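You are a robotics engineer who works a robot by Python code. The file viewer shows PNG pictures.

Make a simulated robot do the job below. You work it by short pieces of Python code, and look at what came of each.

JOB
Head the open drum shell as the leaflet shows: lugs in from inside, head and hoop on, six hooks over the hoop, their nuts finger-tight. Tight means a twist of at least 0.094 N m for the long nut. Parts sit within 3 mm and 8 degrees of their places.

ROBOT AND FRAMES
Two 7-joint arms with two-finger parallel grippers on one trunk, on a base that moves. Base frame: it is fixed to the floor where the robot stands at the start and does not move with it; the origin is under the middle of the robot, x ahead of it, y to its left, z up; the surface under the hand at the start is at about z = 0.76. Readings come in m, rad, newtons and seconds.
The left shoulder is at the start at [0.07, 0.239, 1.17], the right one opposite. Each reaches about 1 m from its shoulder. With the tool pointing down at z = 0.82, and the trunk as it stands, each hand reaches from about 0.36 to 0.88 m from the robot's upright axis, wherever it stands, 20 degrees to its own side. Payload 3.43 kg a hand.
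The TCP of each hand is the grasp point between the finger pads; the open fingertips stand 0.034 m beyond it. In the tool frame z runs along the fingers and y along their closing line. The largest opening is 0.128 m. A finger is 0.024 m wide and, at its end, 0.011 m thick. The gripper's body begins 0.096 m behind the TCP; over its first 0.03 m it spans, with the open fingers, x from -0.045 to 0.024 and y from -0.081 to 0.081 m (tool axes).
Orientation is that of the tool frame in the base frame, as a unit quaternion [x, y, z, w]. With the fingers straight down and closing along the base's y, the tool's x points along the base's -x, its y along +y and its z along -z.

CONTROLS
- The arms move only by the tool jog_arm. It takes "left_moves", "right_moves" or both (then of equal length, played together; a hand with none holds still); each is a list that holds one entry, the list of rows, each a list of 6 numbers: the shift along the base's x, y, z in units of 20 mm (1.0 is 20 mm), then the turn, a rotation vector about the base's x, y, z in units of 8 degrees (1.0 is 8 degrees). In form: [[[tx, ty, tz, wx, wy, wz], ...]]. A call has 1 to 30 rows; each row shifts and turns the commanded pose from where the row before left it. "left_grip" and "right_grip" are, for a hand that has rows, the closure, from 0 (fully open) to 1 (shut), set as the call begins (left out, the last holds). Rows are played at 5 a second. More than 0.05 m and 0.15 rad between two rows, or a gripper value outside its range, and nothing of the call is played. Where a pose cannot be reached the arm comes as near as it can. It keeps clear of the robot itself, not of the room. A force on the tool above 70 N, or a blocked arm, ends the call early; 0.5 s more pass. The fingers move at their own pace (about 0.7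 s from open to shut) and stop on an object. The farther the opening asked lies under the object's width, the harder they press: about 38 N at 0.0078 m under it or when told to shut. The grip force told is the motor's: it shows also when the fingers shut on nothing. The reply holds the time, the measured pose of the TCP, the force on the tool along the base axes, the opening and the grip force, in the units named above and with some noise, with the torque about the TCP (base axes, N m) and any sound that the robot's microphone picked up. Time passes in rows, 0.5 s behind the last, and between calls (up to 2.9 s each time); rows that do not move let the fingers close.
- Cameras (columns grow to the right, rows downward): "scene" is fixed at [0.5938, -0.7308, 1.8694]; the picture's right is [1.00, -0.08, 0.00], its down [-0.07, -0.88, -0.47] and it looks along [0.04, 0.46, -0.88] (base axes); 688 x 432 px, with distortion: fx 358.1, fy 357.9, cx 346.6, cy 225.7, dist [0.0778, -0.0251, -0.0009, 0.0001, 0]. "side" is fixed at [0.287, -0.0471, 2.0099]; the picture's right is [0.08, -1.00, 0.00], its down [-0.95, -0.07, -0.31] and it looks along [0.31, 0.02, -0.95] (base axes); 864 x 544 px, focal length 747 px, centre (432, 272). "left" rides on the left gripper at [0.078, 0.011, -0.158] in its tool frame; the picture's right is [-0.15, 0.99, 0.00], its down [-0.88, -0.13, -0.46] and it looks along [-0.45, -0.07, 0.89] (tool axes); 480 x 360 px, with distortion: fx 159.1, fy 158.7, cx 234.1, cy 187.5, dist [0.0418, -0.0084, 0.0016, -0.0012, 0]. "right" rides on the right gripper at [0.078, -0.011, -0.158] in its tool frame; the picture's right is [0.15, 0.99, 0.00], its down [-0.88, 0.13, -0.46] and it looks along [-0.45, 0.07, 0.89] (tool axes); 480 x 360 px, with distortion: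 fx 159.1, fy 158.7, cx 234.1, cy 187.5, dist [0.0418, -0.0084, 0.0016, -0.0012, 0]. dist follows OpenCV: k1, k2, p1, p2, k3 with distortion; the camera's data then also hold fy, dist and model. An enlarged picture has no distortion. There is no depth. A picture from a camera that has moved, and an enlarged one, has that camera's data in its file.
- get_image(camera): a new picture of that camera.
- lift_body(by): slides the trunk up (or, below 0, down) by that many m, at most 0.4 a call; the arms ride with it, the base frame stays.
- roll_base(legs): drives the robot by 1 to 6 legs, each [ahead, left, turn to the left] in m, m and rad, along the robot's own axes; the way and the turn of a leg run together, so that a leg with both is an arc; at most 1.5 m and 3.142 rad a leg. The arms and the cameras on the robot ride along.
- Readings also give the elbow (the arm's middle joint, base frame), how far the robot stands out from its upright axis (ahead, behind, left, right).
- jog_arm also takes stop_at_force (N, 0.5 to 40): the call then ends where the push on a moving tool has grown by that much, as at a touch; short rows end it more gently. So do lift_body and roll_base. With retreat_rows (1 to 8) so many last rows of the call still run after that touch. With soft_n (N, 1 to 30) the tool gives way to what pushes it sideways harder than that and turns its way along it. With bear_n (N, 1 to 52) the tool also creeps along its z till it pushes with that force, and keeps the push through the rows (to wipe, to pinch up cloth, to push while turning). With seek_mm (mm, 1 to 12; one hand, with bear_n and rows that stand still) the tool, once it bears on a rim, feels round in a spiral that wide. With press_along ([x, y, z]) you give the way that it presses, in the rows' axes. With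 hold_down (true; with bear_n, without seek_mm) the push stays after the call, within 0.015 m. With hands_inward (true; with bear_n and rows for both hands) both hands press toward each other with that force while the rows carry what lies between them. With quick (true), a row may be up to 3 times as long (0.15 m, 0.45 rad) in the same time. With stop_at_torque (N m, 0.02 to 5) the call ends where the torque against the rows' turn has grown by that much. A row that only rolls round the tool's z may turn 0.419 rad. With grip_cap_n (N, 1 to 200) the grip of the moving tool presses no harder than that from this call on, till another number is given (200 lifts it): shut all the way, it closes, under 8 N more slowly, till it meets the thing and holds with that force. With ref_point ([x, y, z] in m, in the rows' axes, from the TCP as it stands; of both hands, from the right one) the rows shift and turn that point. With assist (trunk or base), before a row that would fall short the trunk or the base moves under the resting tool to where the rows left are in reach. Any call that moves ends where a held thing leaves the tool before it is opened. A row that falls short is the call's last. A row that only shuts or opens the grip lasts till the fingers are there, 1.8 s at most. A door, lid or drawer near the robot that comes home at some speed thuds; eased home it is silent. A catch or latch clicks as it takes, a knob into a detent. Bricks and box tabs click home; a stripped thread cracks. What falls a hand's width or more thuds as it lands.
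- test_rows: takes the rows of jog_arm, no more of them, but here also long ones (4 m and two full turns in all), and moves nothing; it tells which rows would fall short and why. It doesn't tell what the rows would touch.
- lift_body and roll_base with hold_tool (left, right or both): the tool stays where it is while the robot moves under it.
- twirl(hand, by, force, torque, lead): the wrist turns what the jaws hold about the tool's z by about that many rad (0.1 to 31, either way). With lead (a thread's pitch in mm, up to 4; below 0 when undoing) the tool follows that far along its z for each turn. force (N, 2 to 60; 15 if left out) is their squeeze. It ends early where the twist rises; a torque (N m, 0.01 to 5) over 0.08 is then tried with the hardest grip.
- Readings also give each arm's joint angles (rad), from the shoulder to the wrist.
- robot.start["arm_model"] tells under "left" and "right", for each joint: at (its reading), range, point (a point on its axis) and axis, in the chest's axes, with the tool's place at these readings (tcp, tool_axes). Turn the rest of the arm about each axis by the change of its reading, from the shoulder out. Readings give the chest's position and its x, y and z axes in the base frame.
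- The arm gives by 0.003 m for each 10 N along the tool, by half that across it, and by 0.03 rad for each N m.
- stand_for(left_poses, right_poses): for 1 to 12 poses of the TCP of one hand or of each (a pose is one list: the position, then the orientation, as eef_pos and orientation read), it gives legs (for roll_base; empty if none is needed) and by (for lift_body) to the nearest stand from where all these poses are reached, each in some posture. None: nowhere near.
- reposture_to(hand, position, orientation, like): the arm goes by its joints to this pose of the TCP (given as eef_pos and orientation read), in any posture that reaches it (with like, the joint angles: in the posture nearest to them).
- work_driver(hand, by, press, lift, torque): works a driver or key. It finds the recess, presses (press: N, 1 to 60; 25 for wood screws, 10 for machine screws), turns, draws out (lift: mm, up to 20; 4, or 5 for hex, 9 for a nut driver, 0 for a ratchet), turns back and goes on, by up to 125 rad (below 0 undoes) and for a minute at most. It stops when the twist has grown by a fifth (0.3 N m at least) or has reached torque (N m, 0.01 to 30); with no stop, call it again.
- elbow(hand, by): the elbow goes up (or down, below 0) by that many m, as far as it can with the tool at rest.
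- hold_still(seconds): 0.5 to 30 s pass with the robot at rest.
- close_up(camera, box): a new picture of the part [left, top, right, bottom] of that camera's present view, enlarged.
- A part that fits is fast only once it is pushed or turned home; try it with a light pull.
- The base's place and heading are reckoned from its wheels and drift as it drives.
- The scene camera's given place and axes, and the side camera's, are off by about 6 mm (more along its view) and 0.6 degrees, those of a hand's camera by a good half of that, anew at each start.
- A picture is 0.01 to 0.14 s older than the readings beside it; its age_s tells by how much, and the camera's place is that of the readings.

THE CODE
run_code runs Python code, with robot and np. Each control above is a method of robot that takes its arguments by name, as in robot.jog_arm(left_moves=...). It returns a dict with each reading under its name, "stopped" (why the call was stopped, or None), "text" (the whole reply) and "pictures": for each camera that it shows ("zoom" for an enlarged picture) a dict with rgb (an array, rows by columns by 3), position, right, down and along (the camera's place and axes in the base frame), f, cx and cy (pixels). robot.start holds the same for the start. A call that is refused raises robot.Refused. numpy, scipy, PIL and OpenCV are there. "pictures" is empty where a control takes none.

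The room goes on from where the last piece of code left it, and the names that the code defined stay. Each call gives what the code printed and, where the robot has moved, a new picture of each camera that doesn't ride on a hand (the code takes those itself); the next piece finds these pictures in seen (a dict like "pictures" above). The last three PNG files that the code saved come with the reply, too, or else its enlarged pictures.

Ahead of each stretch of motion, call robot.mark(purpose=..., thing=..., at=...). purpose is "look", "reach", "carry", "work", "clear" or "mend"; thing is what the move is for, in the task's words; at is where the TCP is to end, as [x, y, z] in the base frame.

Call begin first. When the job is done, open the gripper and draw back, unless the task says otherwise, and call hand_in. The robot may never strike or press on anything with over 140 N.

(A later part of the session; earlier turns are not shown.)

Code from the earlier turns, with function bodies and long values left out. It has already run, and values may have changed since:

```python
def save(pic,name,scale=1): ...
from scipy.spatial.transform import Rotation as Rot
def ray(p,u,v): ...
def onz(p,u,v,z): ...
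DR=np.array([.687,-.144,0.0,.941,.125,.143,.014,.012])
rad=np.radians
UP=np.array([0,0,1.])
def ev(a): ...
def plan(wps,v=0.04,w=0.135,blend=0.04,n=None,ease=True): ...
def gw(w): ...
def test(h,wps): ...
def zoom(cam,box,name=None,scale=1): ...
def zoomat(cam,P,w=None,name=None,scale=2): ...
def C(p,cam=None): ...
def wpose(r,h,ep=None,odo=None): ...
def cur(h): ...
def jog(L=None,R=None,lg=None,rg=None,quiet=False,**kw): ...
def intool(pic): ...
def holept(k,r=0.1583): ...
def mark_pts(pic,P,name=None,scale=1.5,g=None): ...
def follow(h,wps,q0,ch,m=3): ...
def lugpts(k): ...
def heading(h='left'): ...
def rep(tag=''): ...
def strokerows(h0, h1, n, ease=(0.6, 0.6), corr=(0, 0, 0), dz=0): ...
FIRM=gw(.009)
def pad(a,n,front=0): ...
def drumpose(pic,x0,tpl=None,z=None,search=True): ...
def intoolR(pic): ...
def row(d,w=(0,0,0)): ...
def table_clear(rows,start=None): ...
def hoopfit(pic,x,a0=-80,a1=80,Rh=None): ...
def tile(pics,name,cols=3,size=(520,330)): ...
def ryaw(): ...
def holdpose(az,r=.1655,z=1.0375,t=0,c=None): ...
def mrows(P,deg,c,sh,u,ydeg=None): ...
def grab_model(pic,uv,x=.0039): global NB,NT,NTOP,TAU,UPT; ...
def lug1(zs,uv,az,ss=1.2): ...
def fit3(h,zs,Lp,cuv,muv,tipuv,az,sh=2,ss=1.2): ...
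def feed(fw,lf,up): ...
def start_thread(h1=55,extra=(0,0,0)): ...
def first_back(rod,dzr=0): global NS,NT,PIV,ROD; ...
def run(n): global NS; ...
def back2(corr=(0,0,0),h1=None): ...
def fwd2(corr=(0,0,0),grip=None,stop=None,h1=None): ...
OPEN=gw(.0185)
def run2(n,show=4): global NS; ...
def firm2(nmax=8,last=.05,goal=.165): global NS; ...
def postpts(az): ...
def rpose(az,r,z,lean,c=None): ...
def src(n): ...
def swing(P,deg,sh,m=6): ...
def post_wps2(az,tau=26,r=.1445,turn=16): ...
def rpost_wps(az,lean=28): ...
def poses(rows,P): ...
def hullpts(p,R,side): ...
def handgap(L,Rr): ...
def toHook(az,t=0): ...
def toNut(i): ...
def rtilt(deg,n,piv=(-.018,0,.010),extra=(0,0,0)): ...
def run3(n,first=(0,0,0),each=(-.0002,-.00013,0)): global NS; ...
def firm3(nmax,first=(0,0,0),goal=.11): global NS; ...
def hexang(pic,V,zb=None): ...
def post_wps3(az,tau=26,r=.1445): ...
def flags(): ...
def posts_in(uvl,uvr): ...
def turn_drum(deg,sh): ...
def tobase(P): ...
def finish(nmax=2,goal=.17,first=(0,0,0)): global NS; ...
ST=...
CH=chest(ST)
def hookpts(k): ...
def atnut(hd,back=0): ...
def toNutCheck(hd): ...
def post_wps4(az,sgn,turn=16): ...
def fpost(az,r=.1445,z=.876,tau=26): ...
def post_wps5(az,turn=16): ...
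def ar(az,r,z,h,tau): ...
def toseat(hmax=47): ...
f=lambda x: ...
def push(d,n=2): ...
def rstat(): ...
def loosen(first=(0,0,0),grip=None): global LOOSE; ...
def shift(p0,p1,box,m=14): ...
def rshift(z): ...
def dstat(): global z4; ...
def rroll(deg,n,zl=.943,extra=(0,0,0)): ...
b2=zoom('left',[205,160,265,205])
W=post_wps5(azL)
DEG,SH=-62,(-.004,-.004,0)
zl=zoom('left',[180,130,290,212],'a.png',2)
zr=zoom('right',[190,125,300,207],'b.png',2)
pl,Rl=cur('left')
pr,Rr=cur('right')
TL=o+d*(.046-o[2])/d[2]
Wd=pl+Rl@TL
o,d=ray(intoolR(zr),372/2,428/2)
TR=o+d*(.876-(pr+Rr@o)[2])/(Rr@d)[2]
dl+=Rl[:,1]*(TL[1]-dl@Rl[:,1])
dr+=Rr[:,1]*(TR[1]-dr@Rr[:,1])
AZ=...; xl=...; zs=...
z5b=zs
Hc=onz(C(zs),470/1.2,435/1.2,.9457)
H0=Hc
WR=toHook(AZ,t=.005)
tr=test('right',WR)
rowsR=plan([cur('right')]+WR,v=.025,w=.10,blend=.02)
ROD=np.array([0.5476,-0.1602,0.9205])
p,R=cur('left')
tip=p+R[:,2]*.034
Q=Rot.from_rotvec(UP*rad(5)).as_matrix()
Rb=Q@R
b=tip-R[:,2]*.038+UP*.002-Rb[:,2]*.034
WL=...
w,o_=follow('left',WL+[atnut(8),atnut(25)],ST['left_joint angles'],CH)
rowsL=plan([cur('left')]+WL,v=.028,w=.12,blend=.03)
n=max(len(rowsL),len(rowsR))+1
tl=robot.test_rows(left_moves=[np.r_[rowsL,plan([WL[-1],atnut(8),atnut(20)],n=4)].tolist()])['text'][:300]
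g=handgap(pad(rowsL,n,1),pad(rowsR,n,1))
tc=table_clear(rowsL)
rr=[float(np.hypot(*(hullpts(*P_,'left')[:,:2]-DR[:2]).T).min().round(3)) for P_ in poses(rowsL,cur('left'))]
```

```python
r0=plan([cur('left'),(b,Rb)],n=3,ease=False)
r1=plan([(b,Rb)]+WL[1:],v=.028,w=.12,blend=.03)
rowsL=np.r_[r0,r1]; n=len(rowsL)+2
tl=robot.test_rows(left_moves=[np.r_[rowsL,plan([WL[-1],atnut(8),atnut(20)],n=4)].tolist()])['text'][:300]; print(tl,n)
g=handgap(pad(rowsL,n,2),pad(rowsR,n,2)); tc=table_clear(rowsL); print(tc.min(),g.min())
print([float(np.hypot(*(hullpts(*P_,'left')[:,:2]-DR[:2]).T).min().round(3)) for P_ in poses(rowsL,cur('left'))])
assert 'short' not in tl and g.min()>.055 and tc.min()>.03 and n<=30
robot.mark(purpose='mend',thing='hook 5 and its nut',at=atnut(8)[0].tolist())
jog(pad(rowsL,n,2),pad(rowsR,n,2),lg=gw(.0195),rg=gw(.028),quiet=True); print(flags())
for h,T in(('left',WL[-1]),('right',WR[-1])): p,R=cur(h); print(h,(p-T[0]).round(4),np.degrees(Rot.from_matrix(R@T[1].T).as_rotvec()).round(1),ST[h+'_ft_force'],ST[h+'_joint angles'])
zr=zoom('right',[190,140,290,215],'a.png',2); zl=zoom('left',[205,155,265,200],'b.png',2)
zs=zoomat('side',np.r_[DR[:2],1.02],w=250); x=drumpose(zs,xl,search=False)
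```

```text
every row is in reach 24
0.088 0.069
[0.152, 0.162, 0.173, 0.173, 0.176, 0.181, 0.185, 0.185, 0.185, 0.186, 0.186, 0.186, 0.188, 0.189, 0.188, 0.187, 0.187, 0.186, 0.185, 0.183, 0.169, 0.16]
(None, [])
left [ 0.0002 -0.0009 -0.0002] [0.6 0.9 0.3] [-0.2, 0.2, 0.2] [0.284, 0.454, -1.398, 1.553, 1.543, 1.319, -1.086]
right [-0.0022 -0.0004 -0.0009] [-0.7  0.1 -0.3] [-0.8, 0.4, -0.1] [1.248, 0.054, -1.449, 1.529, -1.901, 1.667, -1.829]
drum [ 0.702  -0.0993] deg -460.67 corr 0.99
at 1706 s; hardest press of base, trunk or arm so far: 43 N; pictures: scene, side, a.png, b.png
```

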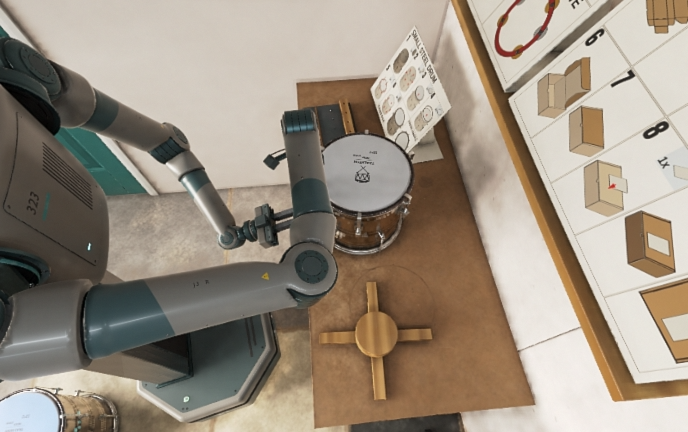

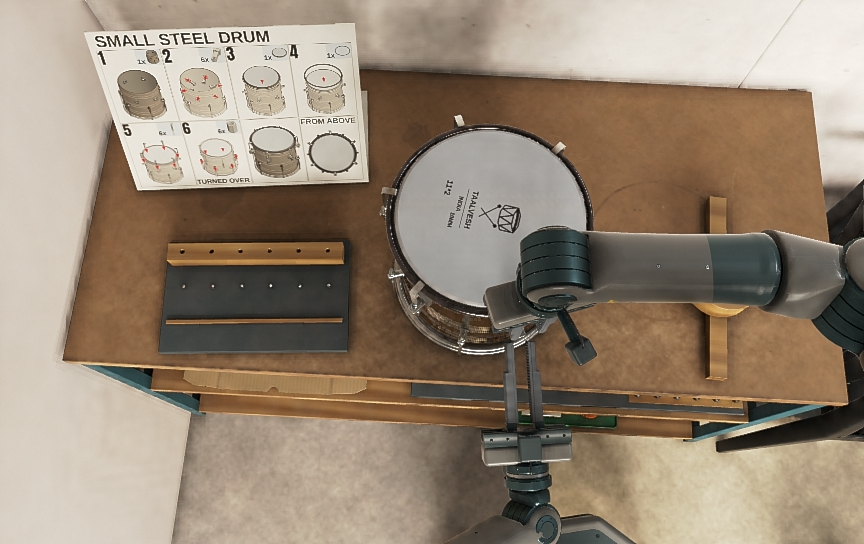

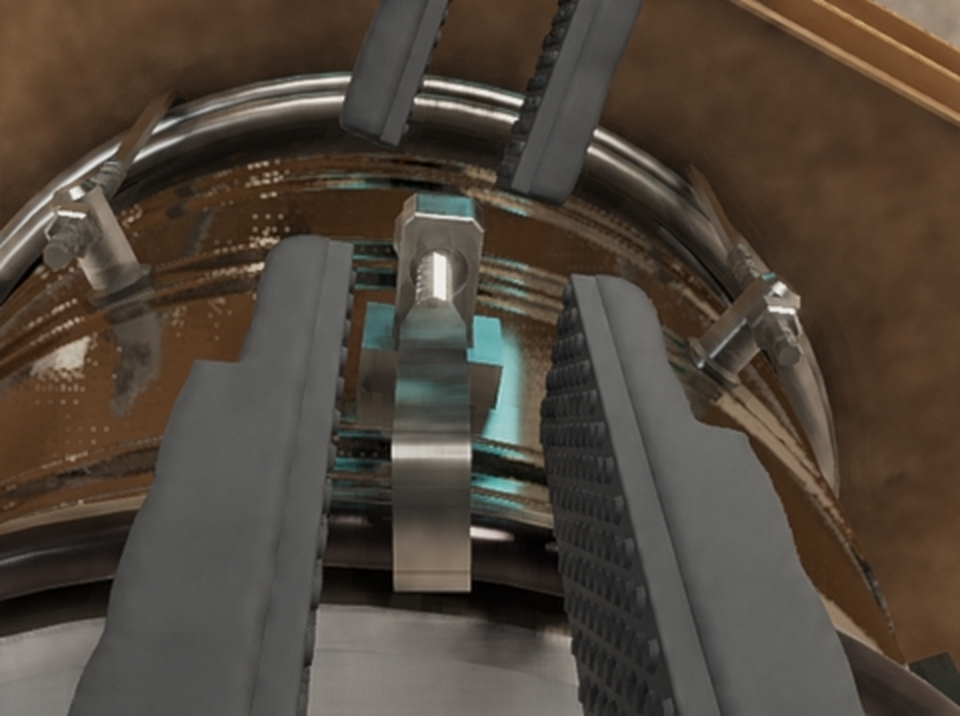

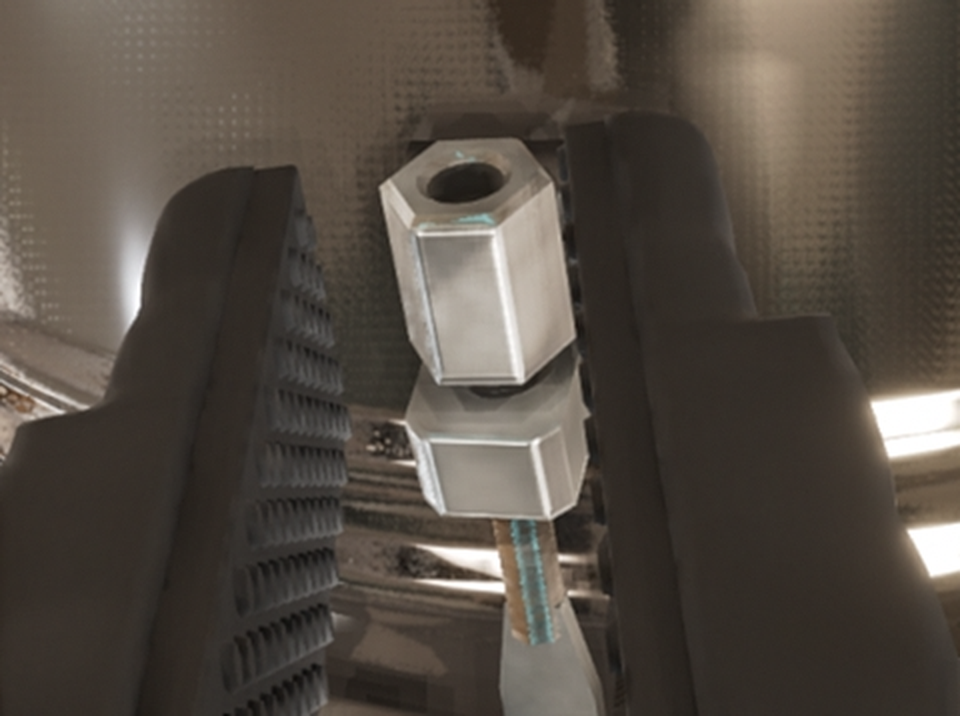

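```python
ang,c=hexang(zl,[(381,185),(437,140),(518,139),(553,181),(497,228),(415,229)],zb=0.9178)
print(c.round(4),(c-ROD).round(4),heading()); p,R=cur('left'); print(R.T@(c-p))
def rw(uv,z,pic):
    p,R=wpose(pic['st'],'right'); o,d=ray(intoolR(pic),uv[0]/2,uv[1]/2); o=p+R@o; d=R@d; return o+d*(z-o[2])/d[2]
pr,Rr=cur('right'); print('ryaw',ryaw(),'AZ',AZ)
o5=ev(rad(AZ)); t5=np.cross(UP,o5)
def ot(P): v=P-np.r_[DR[:2],0]; return np.array([v@o5,v@t5])*1000
def pair(nm,a,b,z,pic=None):
    A,B=rw(a,z,pic or zr),rw(b,z,pic or zr); d=A-B; print(nm,'mid r,t',ot((A+B)/2).round(1),'len %.1f'%(np.linalg.norm(d)*1000),'yaw %.1f'%np.degrees(np.arctan2(-d@o5,d@t5))); return (A+B)/2
A=pair('claw tip',(394,590),(470,591),1.028); B=pair('bend',(392,455),(471,457),1.026); d=B-A; print('claw axis yaw',np.degrees(np.arctan2(d@t5,d@o5)))
pair('lug tip',(415,218),(473,222),.9457); pair('block',(365,305),(500,322),.9405)
print('hole',ot(rw((440,273),.9457,zr)).round(1),'rod',ot(rw((433,273),.9457,zr)).round(1))
print('posts',ot(rw((57,257),.893,zr)).round(1),ot(rw((788,352),.893,zr)).round(1))
print('tcp',ot(pr).round(1))
zr5=zr
```

```text
centre in tool [0.0064 0.0027 0.0391] radius 0.0071 vertex headings [np.float64(-69.9), np.float64(-9.9), np.float64(50.1)]
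[ 0.5458 -0.1585  0.9178] [-0.0018  0.0017 -0.0027] 8.103700233739943
[0.0064 0.0027 0.0391]
ryaw 20.296848203287485 AZ 200.59340246109633
claw tip mid r,t [142.5  -1.3] len 9.8 yaw 7.2
bend mid r,t [160.6   1.3] len 9.8 yaw 6.5
claw axis yaw 8.281707498098884
lug tip mid r,t [165.6  -0.1] len 9.9 yaw 3.9
block mid r,t [146.4  -0.9] len 24.4 yaw 0.4
hole [156.   -0.8] rod [155.9   0.4]
posts [129.6  76. ] [130.  -80.3]
tcp [167.    0.7]
at 1706 s; hardest press of base, trunk or arm so far: 43 N; pictures: none, as the robot has not moved
```

```python
Pn,Rn=atnut(50); o,d=ray(intool(b2),450/2,221/2); o=Pn+Rn@o; d=Rn@d; cn=o+d*(.9178-o[2])/d[2]; off=cn-ROD; a=ev(rad(50)); print('nut bottom vs ROD along, across',off@a,off@np.cross(UP,a))
ROD=np.r_[c[:2],.9205]; NT=np.array([0,0,.024])+Rn.T@np.r_[off[:2],0]; print(ROD,NT)
HA,HB=-10,50
WL=[atnut(18,.013),atnut(36,.006),atnut(HB)]
rowsL=plan([cur('left')]+WL,v=.012,w=.11,blend=.005)
dr=-t5*.0004-o5*.0008+UP*.0008
rowsR=pad(np.tile(row(dr/3),(3,1)),len(rowsL))
tl=robot.test_rows(left_moves=[rowsL.tolist()])['text'][:300]; print(tl,len(rowsL),handgap(rowsL,rowsR),table_clear(rowsL).min())
print([(P_[1].T@(ROD-P_[0])*1000).round(1).tolist() for P_ in poses(rowsL,cur('left'))])
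```

```text
nut bottom vs ROD along, across 0.00022160884720511274 0.0007587617972036382
[ 0.5458 -0.1585  0.9205] [0.0001 0.0008 0.0242]
every row is in reach 9 [0.069 0.069 0.069 0.069 0.069 0.069 0.069 0.069 0.069] 0.047
[[3.8, 2.2, 39.2], [3.7, 1.3, 37.7], [3.3, 0.6, 35.4], [2.7, 0.2, 33.3], [2.0, 0.3, 31.1], [1.4, 0.4, 29.0], [0.8, 0.4, 26.7], [0.3, 0.6, 24.9], [0.1, 0.8, 24.2]]
at 1706 s; hardest press of base, trunk or arm so far: 43 N; pictures: scene, side
```

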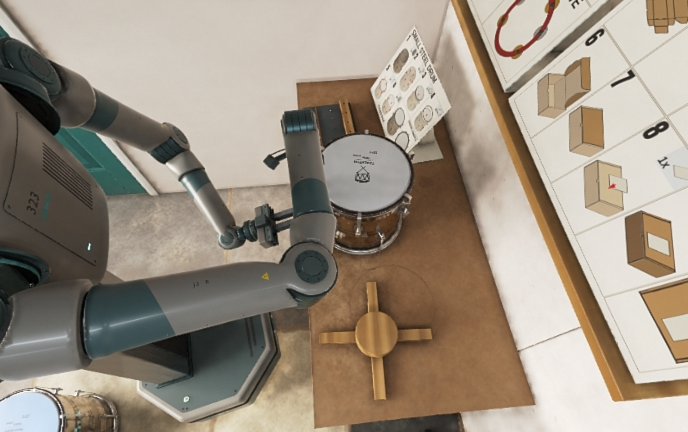

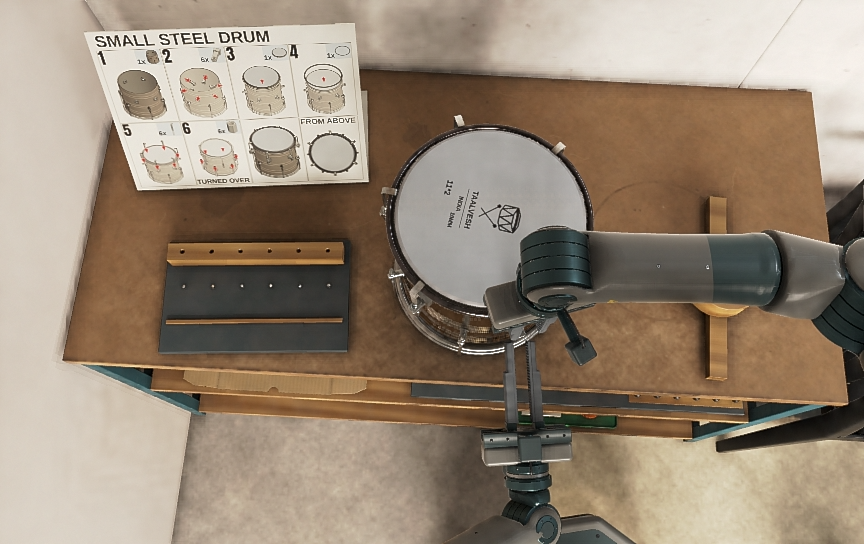

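```python
NT=np.array([0,0,.024]); ROD=np.r_[(c-cur('left')[1][:,1]*.0008)[:2],.9205]
WL=[atnut(18,.013),atnut(36,.006),atnut(HB,.0005)]
rowsL=plan([cur('left')]+WL,v=.012,w=.11,blend=.005); rowsR=pad(np.tile(row(dr/3),(3,1)),len(rowsL))
robot.mark(purpose='mend',thing='hook 5 and its nut',at=atnut(HB)[0].tolist())
jog(rowsL,rowsR,quiet=True); HOLD=cur('right'); rep('in'); print(ot(HOLD[0]),ryaw(),ST['left_joint angles'])
zr=zoom('right',[190,140,290,215],'a.png',2); zl=zoom('left',[205,160,265,205],'b.png',2)
```

```text
in hd 50.2 nut [ 0.3 -1.9 -0.2] FL [ 0.4  0.1 -0.1] Tz -0.054 w 0.0196 | R [0. 0. 0.] [-0.1, 0.2, -0.6] 0.01  []
[167.2279   1.715 ] 20.296848203287485 [0.257, -0.003, -1.114, 1.15, 1.566, 1.756, -1.309]
at 1709 s; hardest press of base, trunk or arm so far: 43 N; pictures: scene, side, a.png, b.png
```

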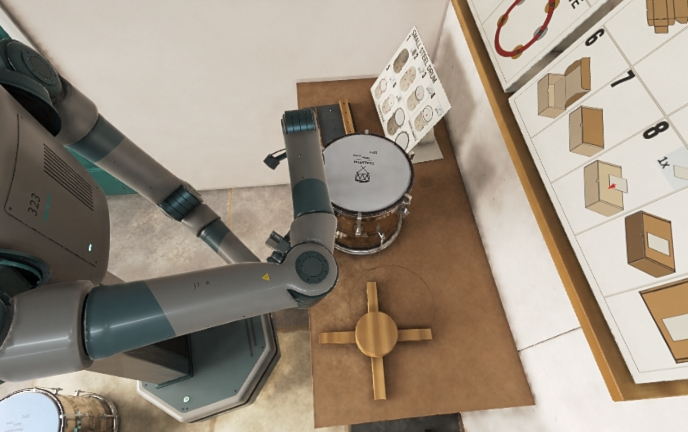

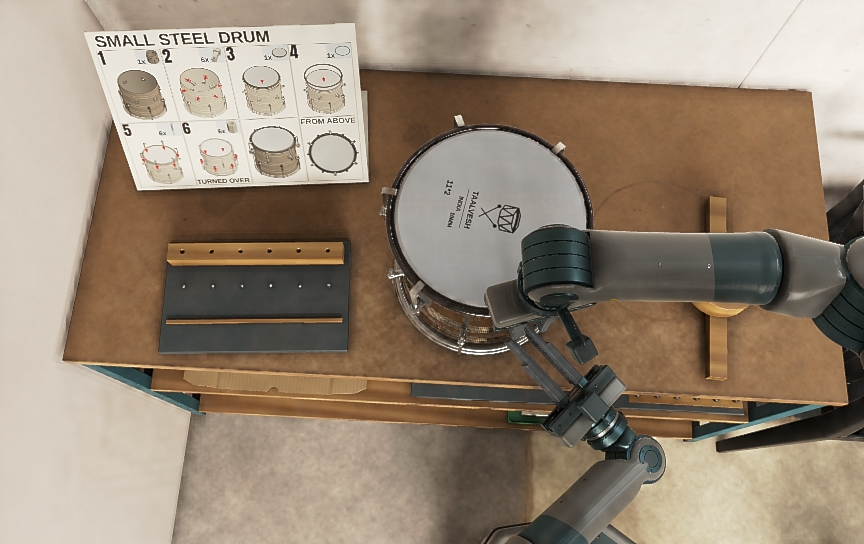

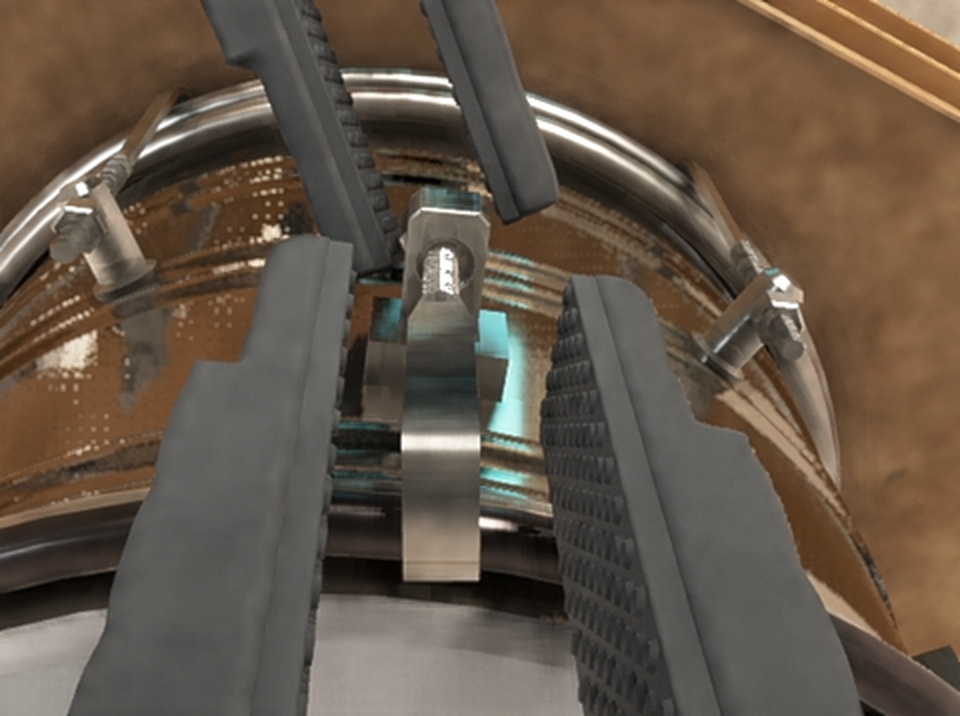

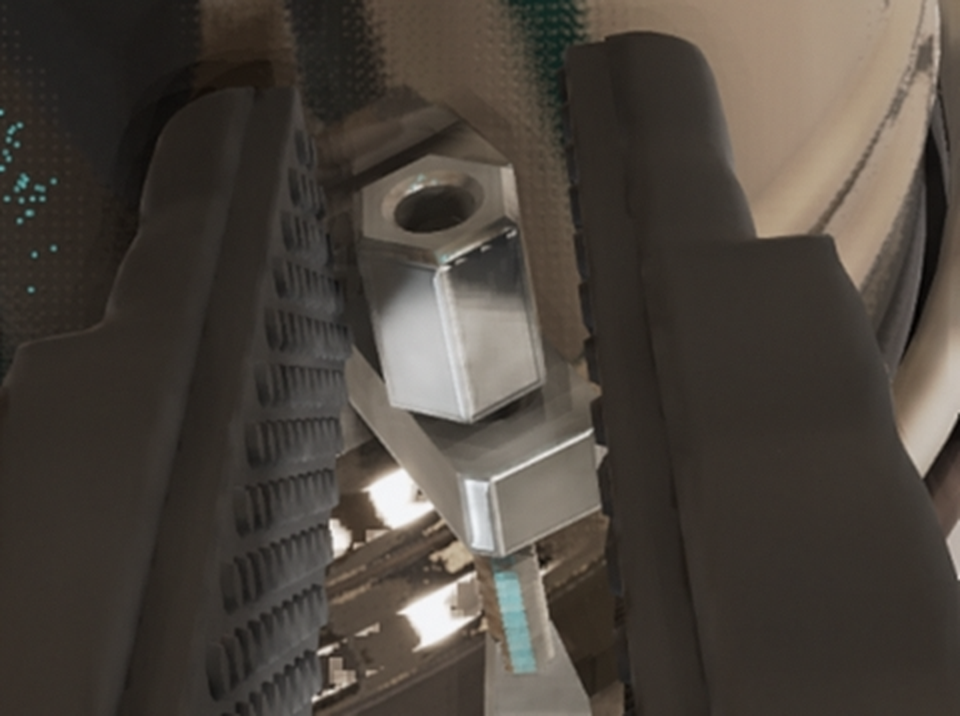

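```python
p,R=cur('left'); d=ev(rad(heading()))*.0012-R[:,1]*.0008
robot.mark(purpose='mend',thing='hook 5 and its nut',at=atnut(HA)[0].tolist())
P40=cur('right')[0].copy(); TY=-t5.copy(); t=t5.copy(); z0=zr
jog([row(d),np.zeros(6),np.zeros(6),np.zeros(6)],np.zeros((4,6)),lg=1,rg=1,quiet=True); rep('grip'); rstat()
za=zoom('right',[190,140,290,215]); la=zoom('left',[205,160,265,205])
if ST['left_gripper_width']<.0128 and np.linalg.norm(ST['left_mean force'])<6:
    jog(L=np.r_[strokerows(heading(),HA,9,corr=np.array([-.0002,-.0001,0])),np.zeros((2,6))],lg=1,quiet=True); rep('undo'); rstat(); LOOSE=60
zb=zoom('right',[190,140,290,215]); lb=zoom('left',[205,160,265,205])
zs=zoomat('side',np.r_[DR[:2],1.02],w=250); x1=drumpose(zs,x,search=False)
tile([za,zb,la,lb],'a.png',2,(800,600))
```

```text
grip hd 50.3 nut [ 0.7 -2.2 -0.1] FL [-3.02 -1.67  0.81] Tz 0.011 w 0.0122 | R [ 0.1  0.1 -0.1] [1.34, 2.11, -0.38] 0.13  []
   R along 0.06 [ 0.1  0.1 -0.1] Fy 1.5 [ 1.34  2.11 -0.38] [0.07, -0.02, 0.13] w 0.0098
undo hd -9.7 nut [-0.7  2.8  0.1] FL [-6.55  4.68  1.35] Tz 0.109 w 0.0122 | R [-0.2  0.5  0. ] [1.26, -1.58, 0.12] 0.09  []
   R along 0.54 [-0.2  0.5  0. ] Fy -1.9 [ 1.26 -1.58  0.12] [0.06, -0.06, 0.09] w 0.0096
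drum [ 0.7017 -0.0992] deg -460.76 corr 0.99
at 1712 s; hardest press of base, trunk or arm so far: 43 N; pictures: scene, side, a.png
```

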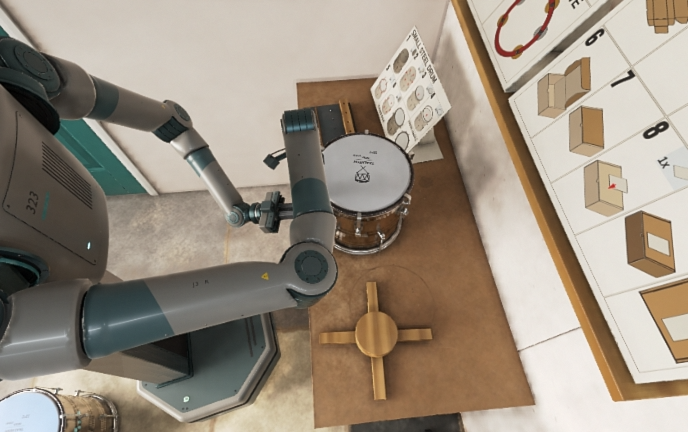

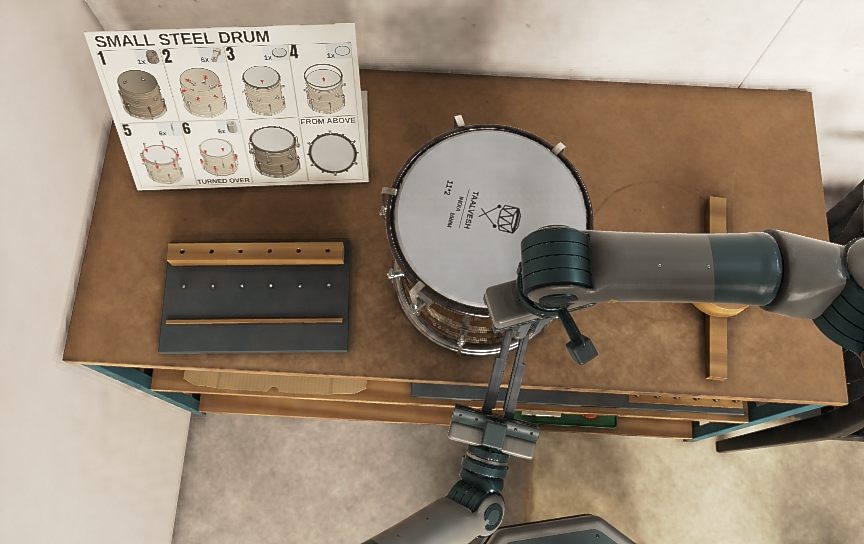

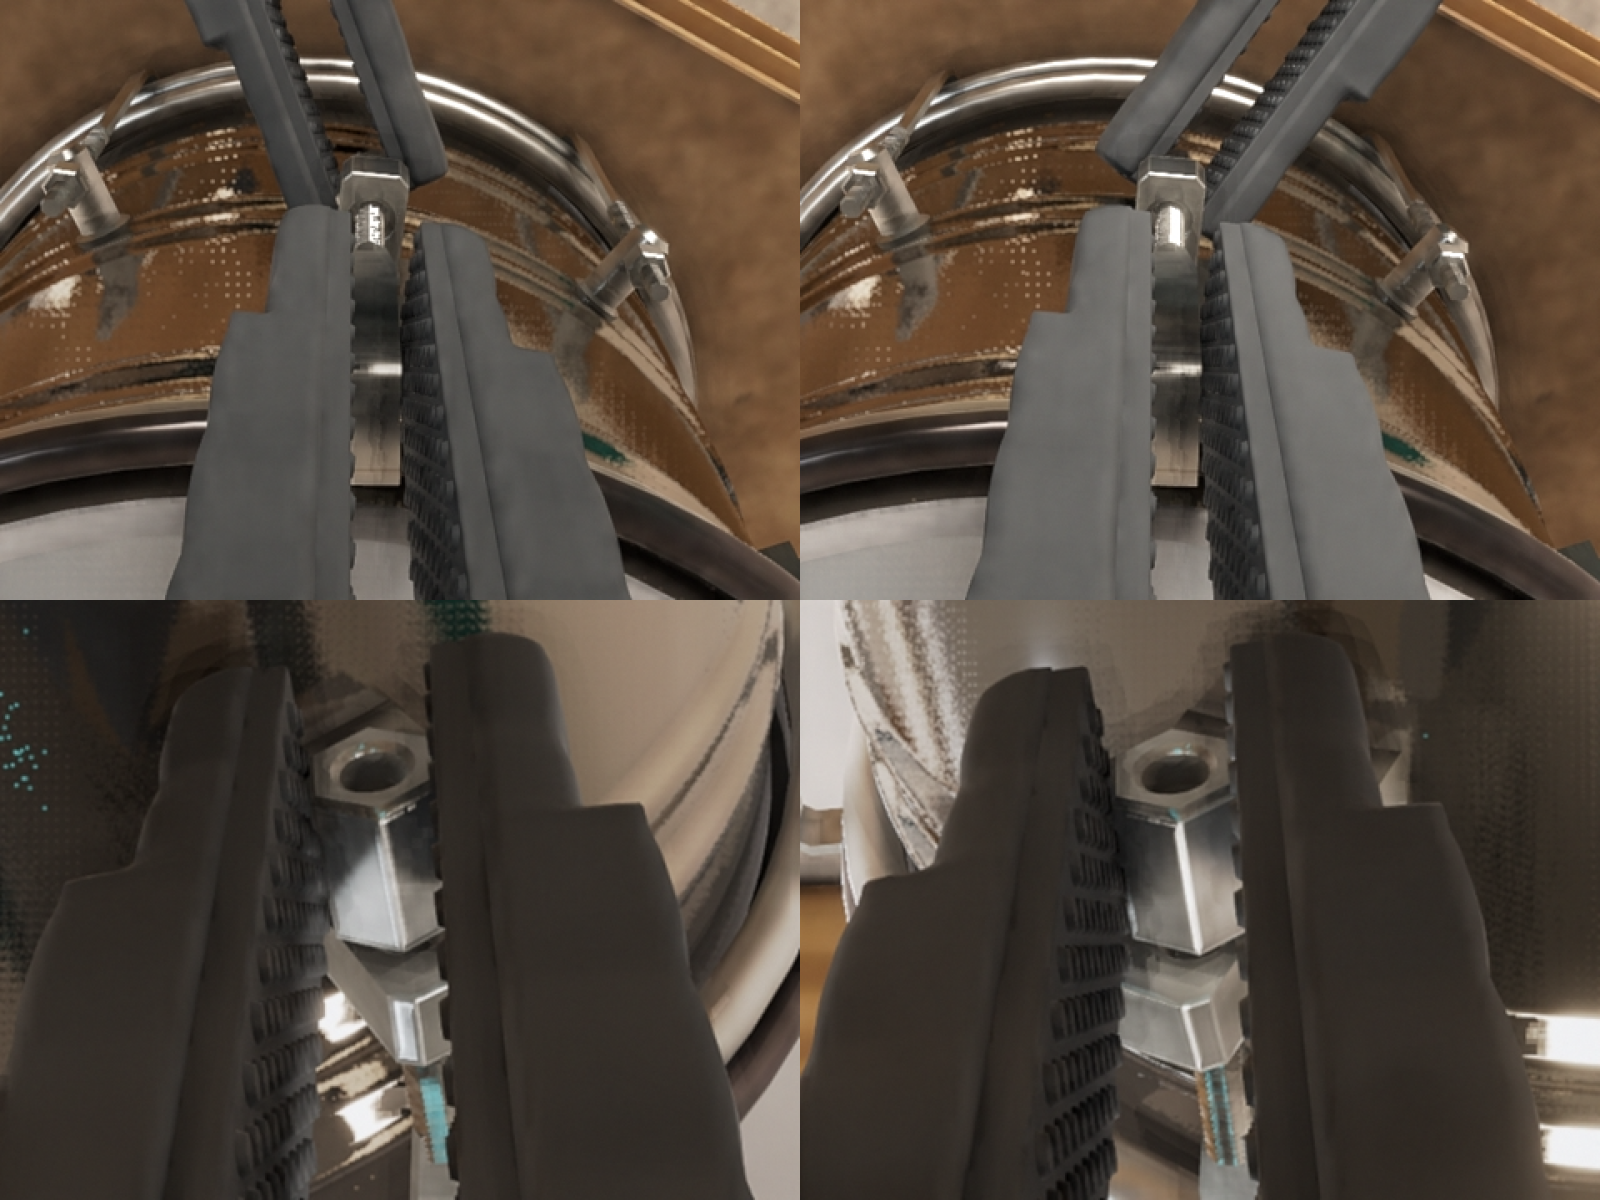

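```python
NT=np.array([0,0,.0263]); p,R=cur('left'); ROD=p+R@NT; print(ROD)
def loosen(first=(0,0,0),grip=None):
    global LOOSE
    h0=heading(); h0=HA if abs(h0-HA)<.8 else h0; first=np.array(first,float)
    jog(L=np.r_[[row(first)],strokerows(h0,HB,8)],lg=OPEN,quiet=True); rep('open fwd'); pa=zoom('left',[205,160,265,205])
    h0=heading(); h0=HB if abs(h0-HB)<.8 else h0
    jog(L=np.r_[np.zeros((2,6)),strokerows(h0,HA,8,corr=np.array([-.0003,-.0001,0])),np.zeros((2,6))],lg=FIRM if grip is None else grip,quiet=True); rep('undo'); rstat(); LOOSE+=60
    return pa
pa=loosen(first=(-.0018,.0008,0)); la=zoom('left',[205,160,265,205])
if np.linalg.norm(ST['left_mean force'])<5: pa=loosen()
zb=zoom('right',[190,140,290,215]); lb=zoom('left',[205,160,265,205])
zs=zoomat('side',np.r_[DR[:2],1.02],w=250); x1=drumpose(zs,x,search=False)
tile([za,zb,pa,lb],'a.png',2,(800,600)); print(LOOSE)
```

```text
[ 0.5474 -0.1569  0.9212]
open fwd hd 49.8 nut [ 0.6 -3.3  0.7] FL [ 1.3  0.  -0.2] Tz 0.055 w 0.0182 | R [-0.3  0.5  0.1] [-0.7, 1.5, 0.0] 0.12  []
undo hd -9.9 nut [-1.1  0.   0.6] FL [-1.25  4.7   3.18] Tz 0.058 w 0.0127 | R [-0.4  1.1 -1.1] [-0.38, -0.94, 0.75] 0.09  []
   R along 1.17 [-0.4  1.1 -1.1] Fy -0.7 [-0.38 -0.94  0.75] [0.07, -0.1, 0.09] w 0.0094
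drum [ 0.7017 -0.0993] deg -460.75 corr 0.99
120
at 1717 s; hardest press of base, trunk or arm so far: 43 N; pictures: scene, side, a.png
```

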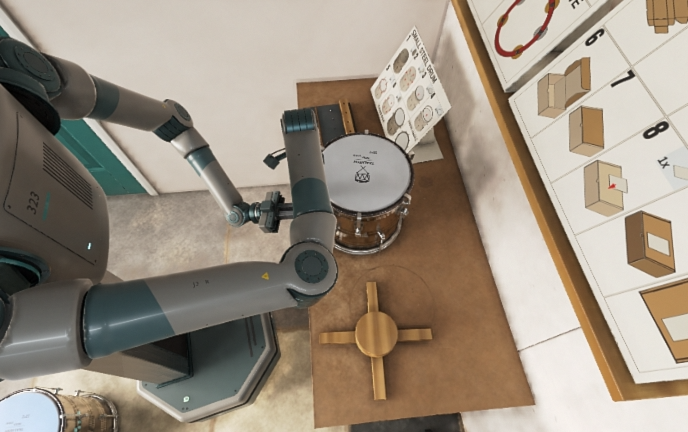

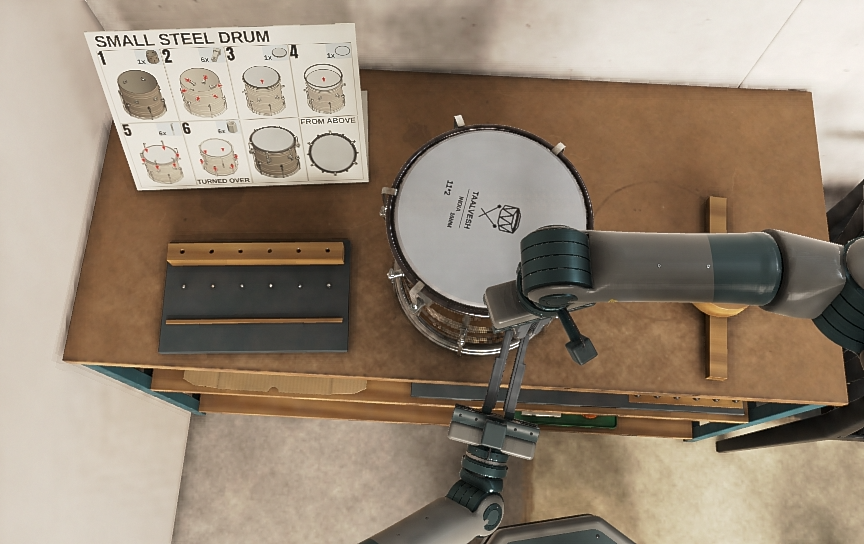

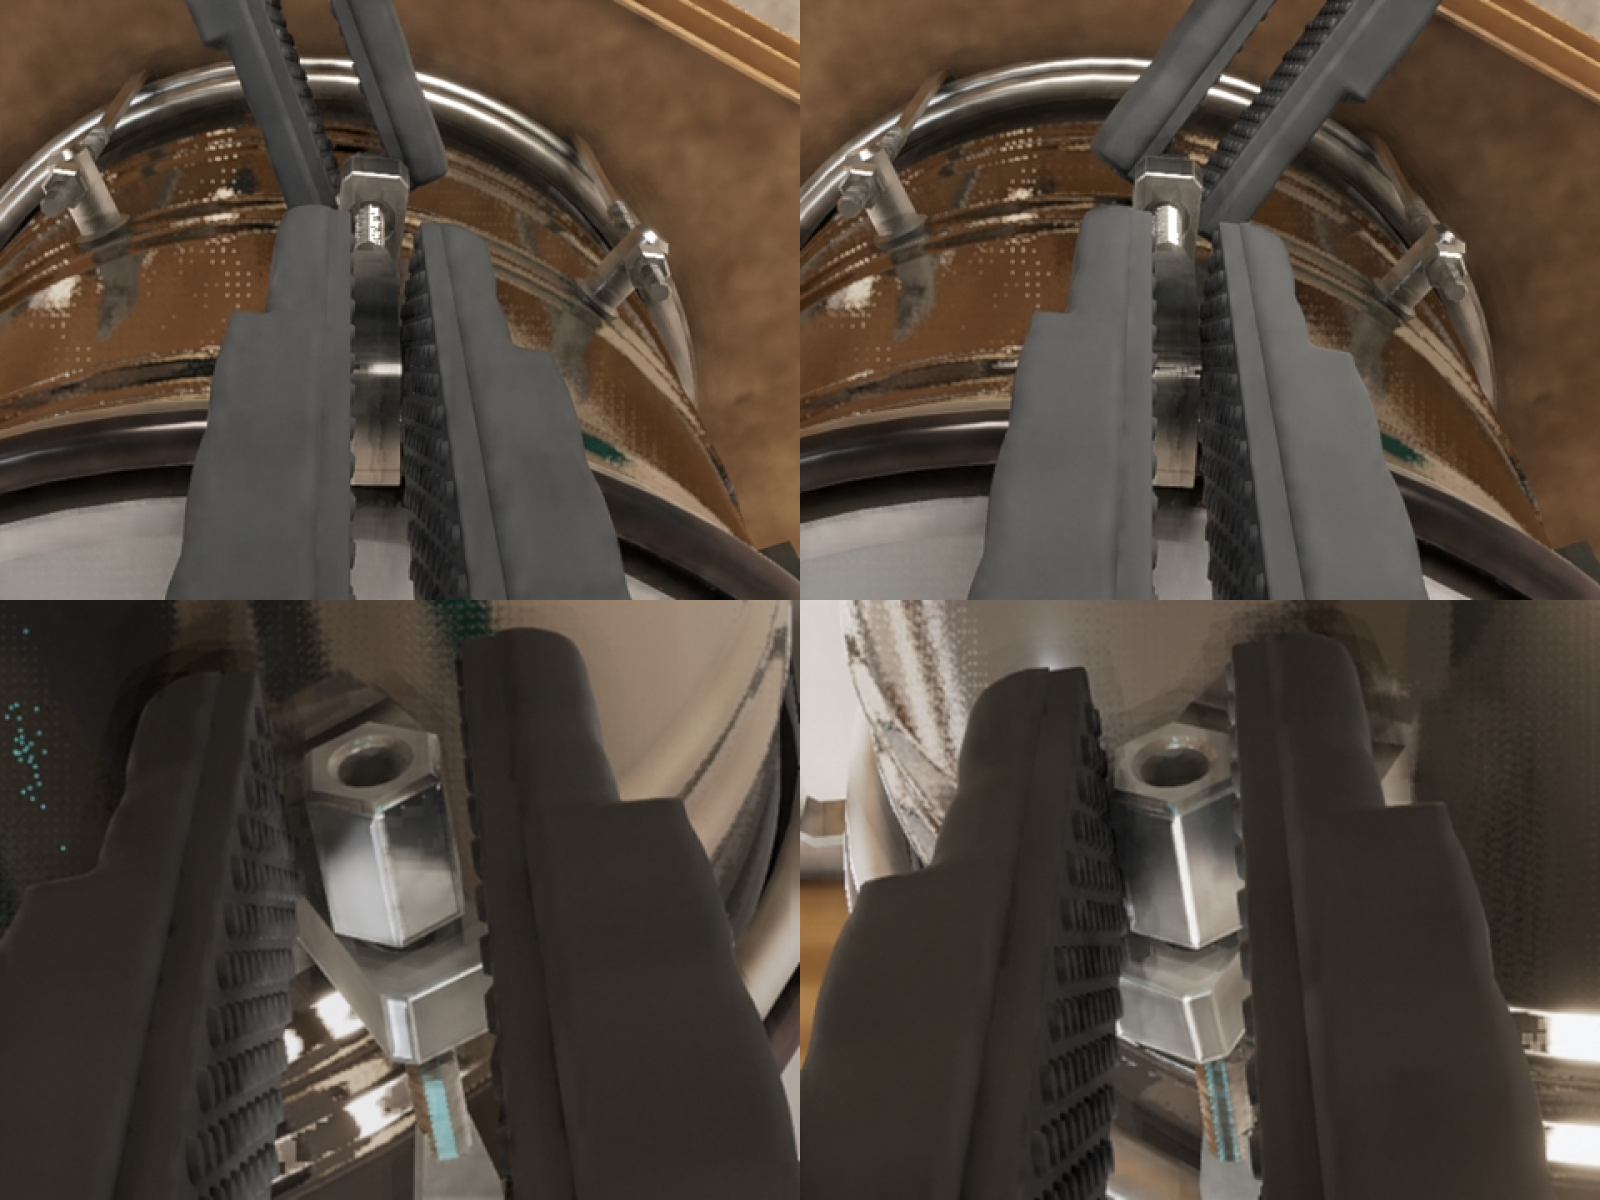

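```python
NT=np.array([0,0,.028]); p,R=cur('left'); ROD=p+R@NT
pa=loosen(first=(.0005,.0016,0)); la=zoom('left',[205,160,265,205])
if np.linalg.norm(ST['left_mean force'])<6: pa=loosen()
zb=zoom('right',[190,140,290,215]); lb=zoom('left',[205,160,265,205])
zs=zoomat('side',np.r_[DR[:2],1.02],w=250); x1=drumpose(zs,x,search=False)
tile([za,zb,pa,lb],'a.png',2,(800,600)); print(LOOSE,ryaw())
```

```text
open fwd hd 49.9 nut [-0.1 -1.5 -1.5] FL [0.5 0.4 0.7] Tz 0.003 w 0.0186 | R [-0.3  1.1 -1.1] [-1.7, 1.1, -0.4] 0.16  []
undo hd -10.4 nut [ 1.1 -0.  -0.4] FL [-1.03 -0.37 -0.04] Tz -0.015 w 0.0124 | R [-0.3  1.1 -1. ] [-0.69, 0.77, 0.69] -0.03  []
   R along 1.14 [-0.3  1.1 -1. ] Fy 1.0 [-0.69  0.77  0.69] [0.14, 0.01, -0.03] w 0.0094
open fwd hd 49.6 nut [ 1.5 -1.2 -0.4] FL [-0.2  0.4  0.1] Tz -0.001 w 0.0186 | R [-0.3  1.1 -1. ] [-0.2, 2.3, 0.5] 0.08  []
undo hd -10.0 nut [ 1.2 -1.3  0.5] FL [-0.46  0.32  0.05] Tz 0.024 w 0.0126 | R [-0.3  1.1 -1. ] [-1.24, 0.11, 1.42] 0.0  []
   R along 1.14 [-0.3  1.1 -1. ] Fy 0.5 [-1.24  0.11  1.42] [0.05, -0.04, 0.0] w 0.0094
drum [ 0.7017 -0.0996] deg -460.61 corr 0.99
240 20.164519136431107
at 1728 s; hardest press of base, trunk or arm so far: 43 N; pictures: scene, side, a.png
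```

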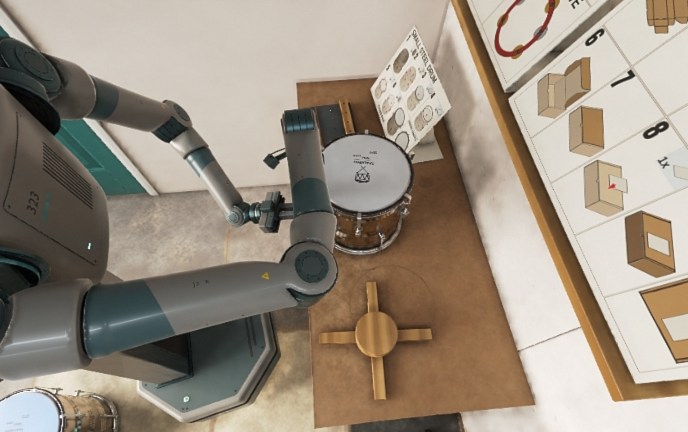

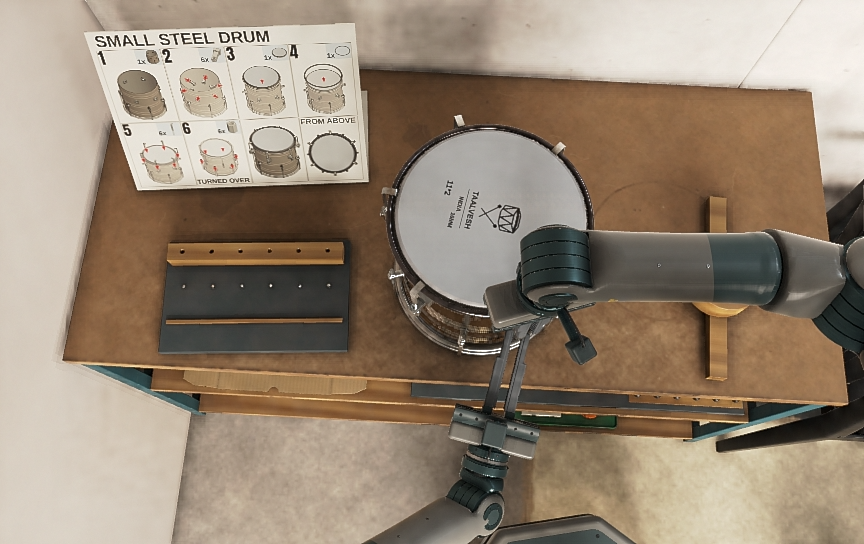

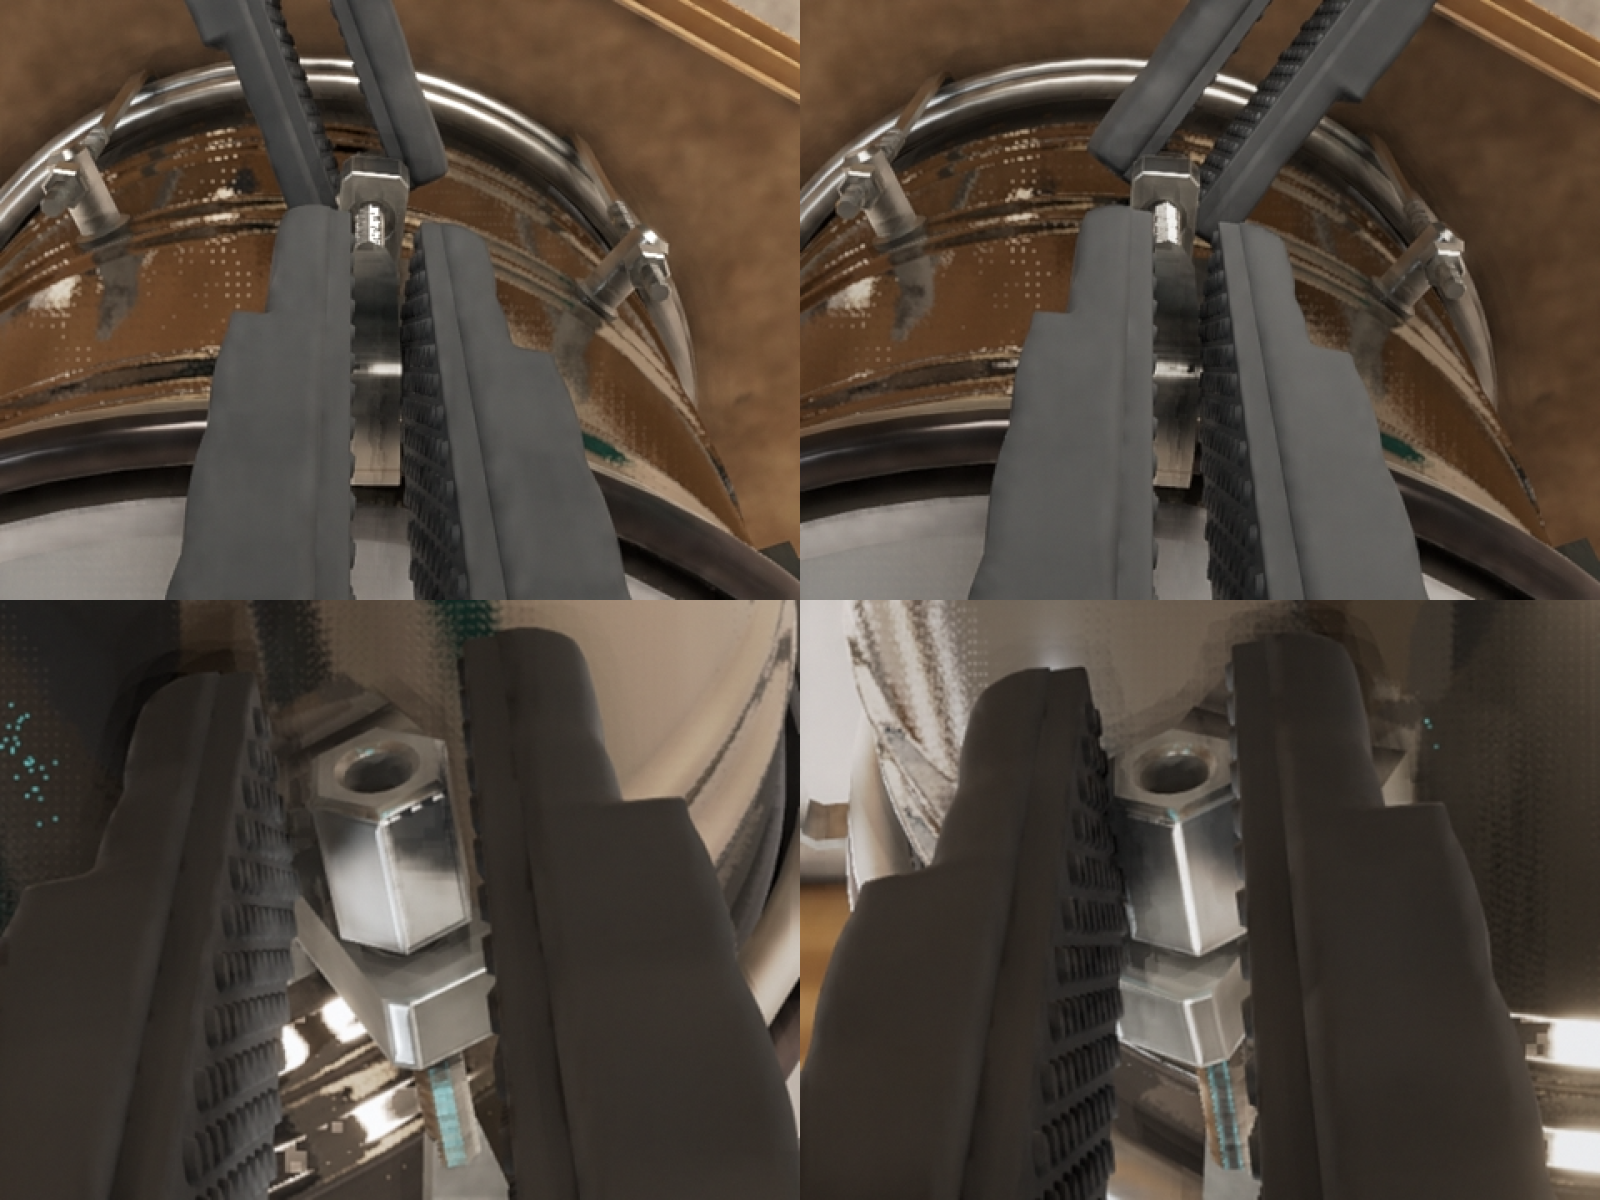

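```python
zq=zoom('right',[215,155,260,207]); save(zq,'a.png',2); print(np.asarray(zq['rgb']).shape)
print('lug',shift(zr5,zb,(200,96,240,118),m=12),'postL',shift(zr5,zb,(16,92,70,150)),'postR',shift(zr5,zb,(345,135,402,195)))
print(Rot.from_matrix(cur('right')[1]@wpose(zr5['st'],'right')[1].T).as_rotvec(degrees=True),ot(cur('right')[0]),ot(wpose(zr5['st'],'right')[0]))
save(zb,'b.png',2)
```

```text
(358, 480, 3)
lug (-1.45, -4.28, 0.7) postL (0.14, -3.08, 0.94) postR (-1.55, -4.14, 0.91)
[ 0.0207 -0.1137 -0.1322] [167.1221   0.5797] [166.97     0.7436]
at 1728 s; hardest press of base, trunk or arm so far: 43 N; pictures: a.png, b.png
```

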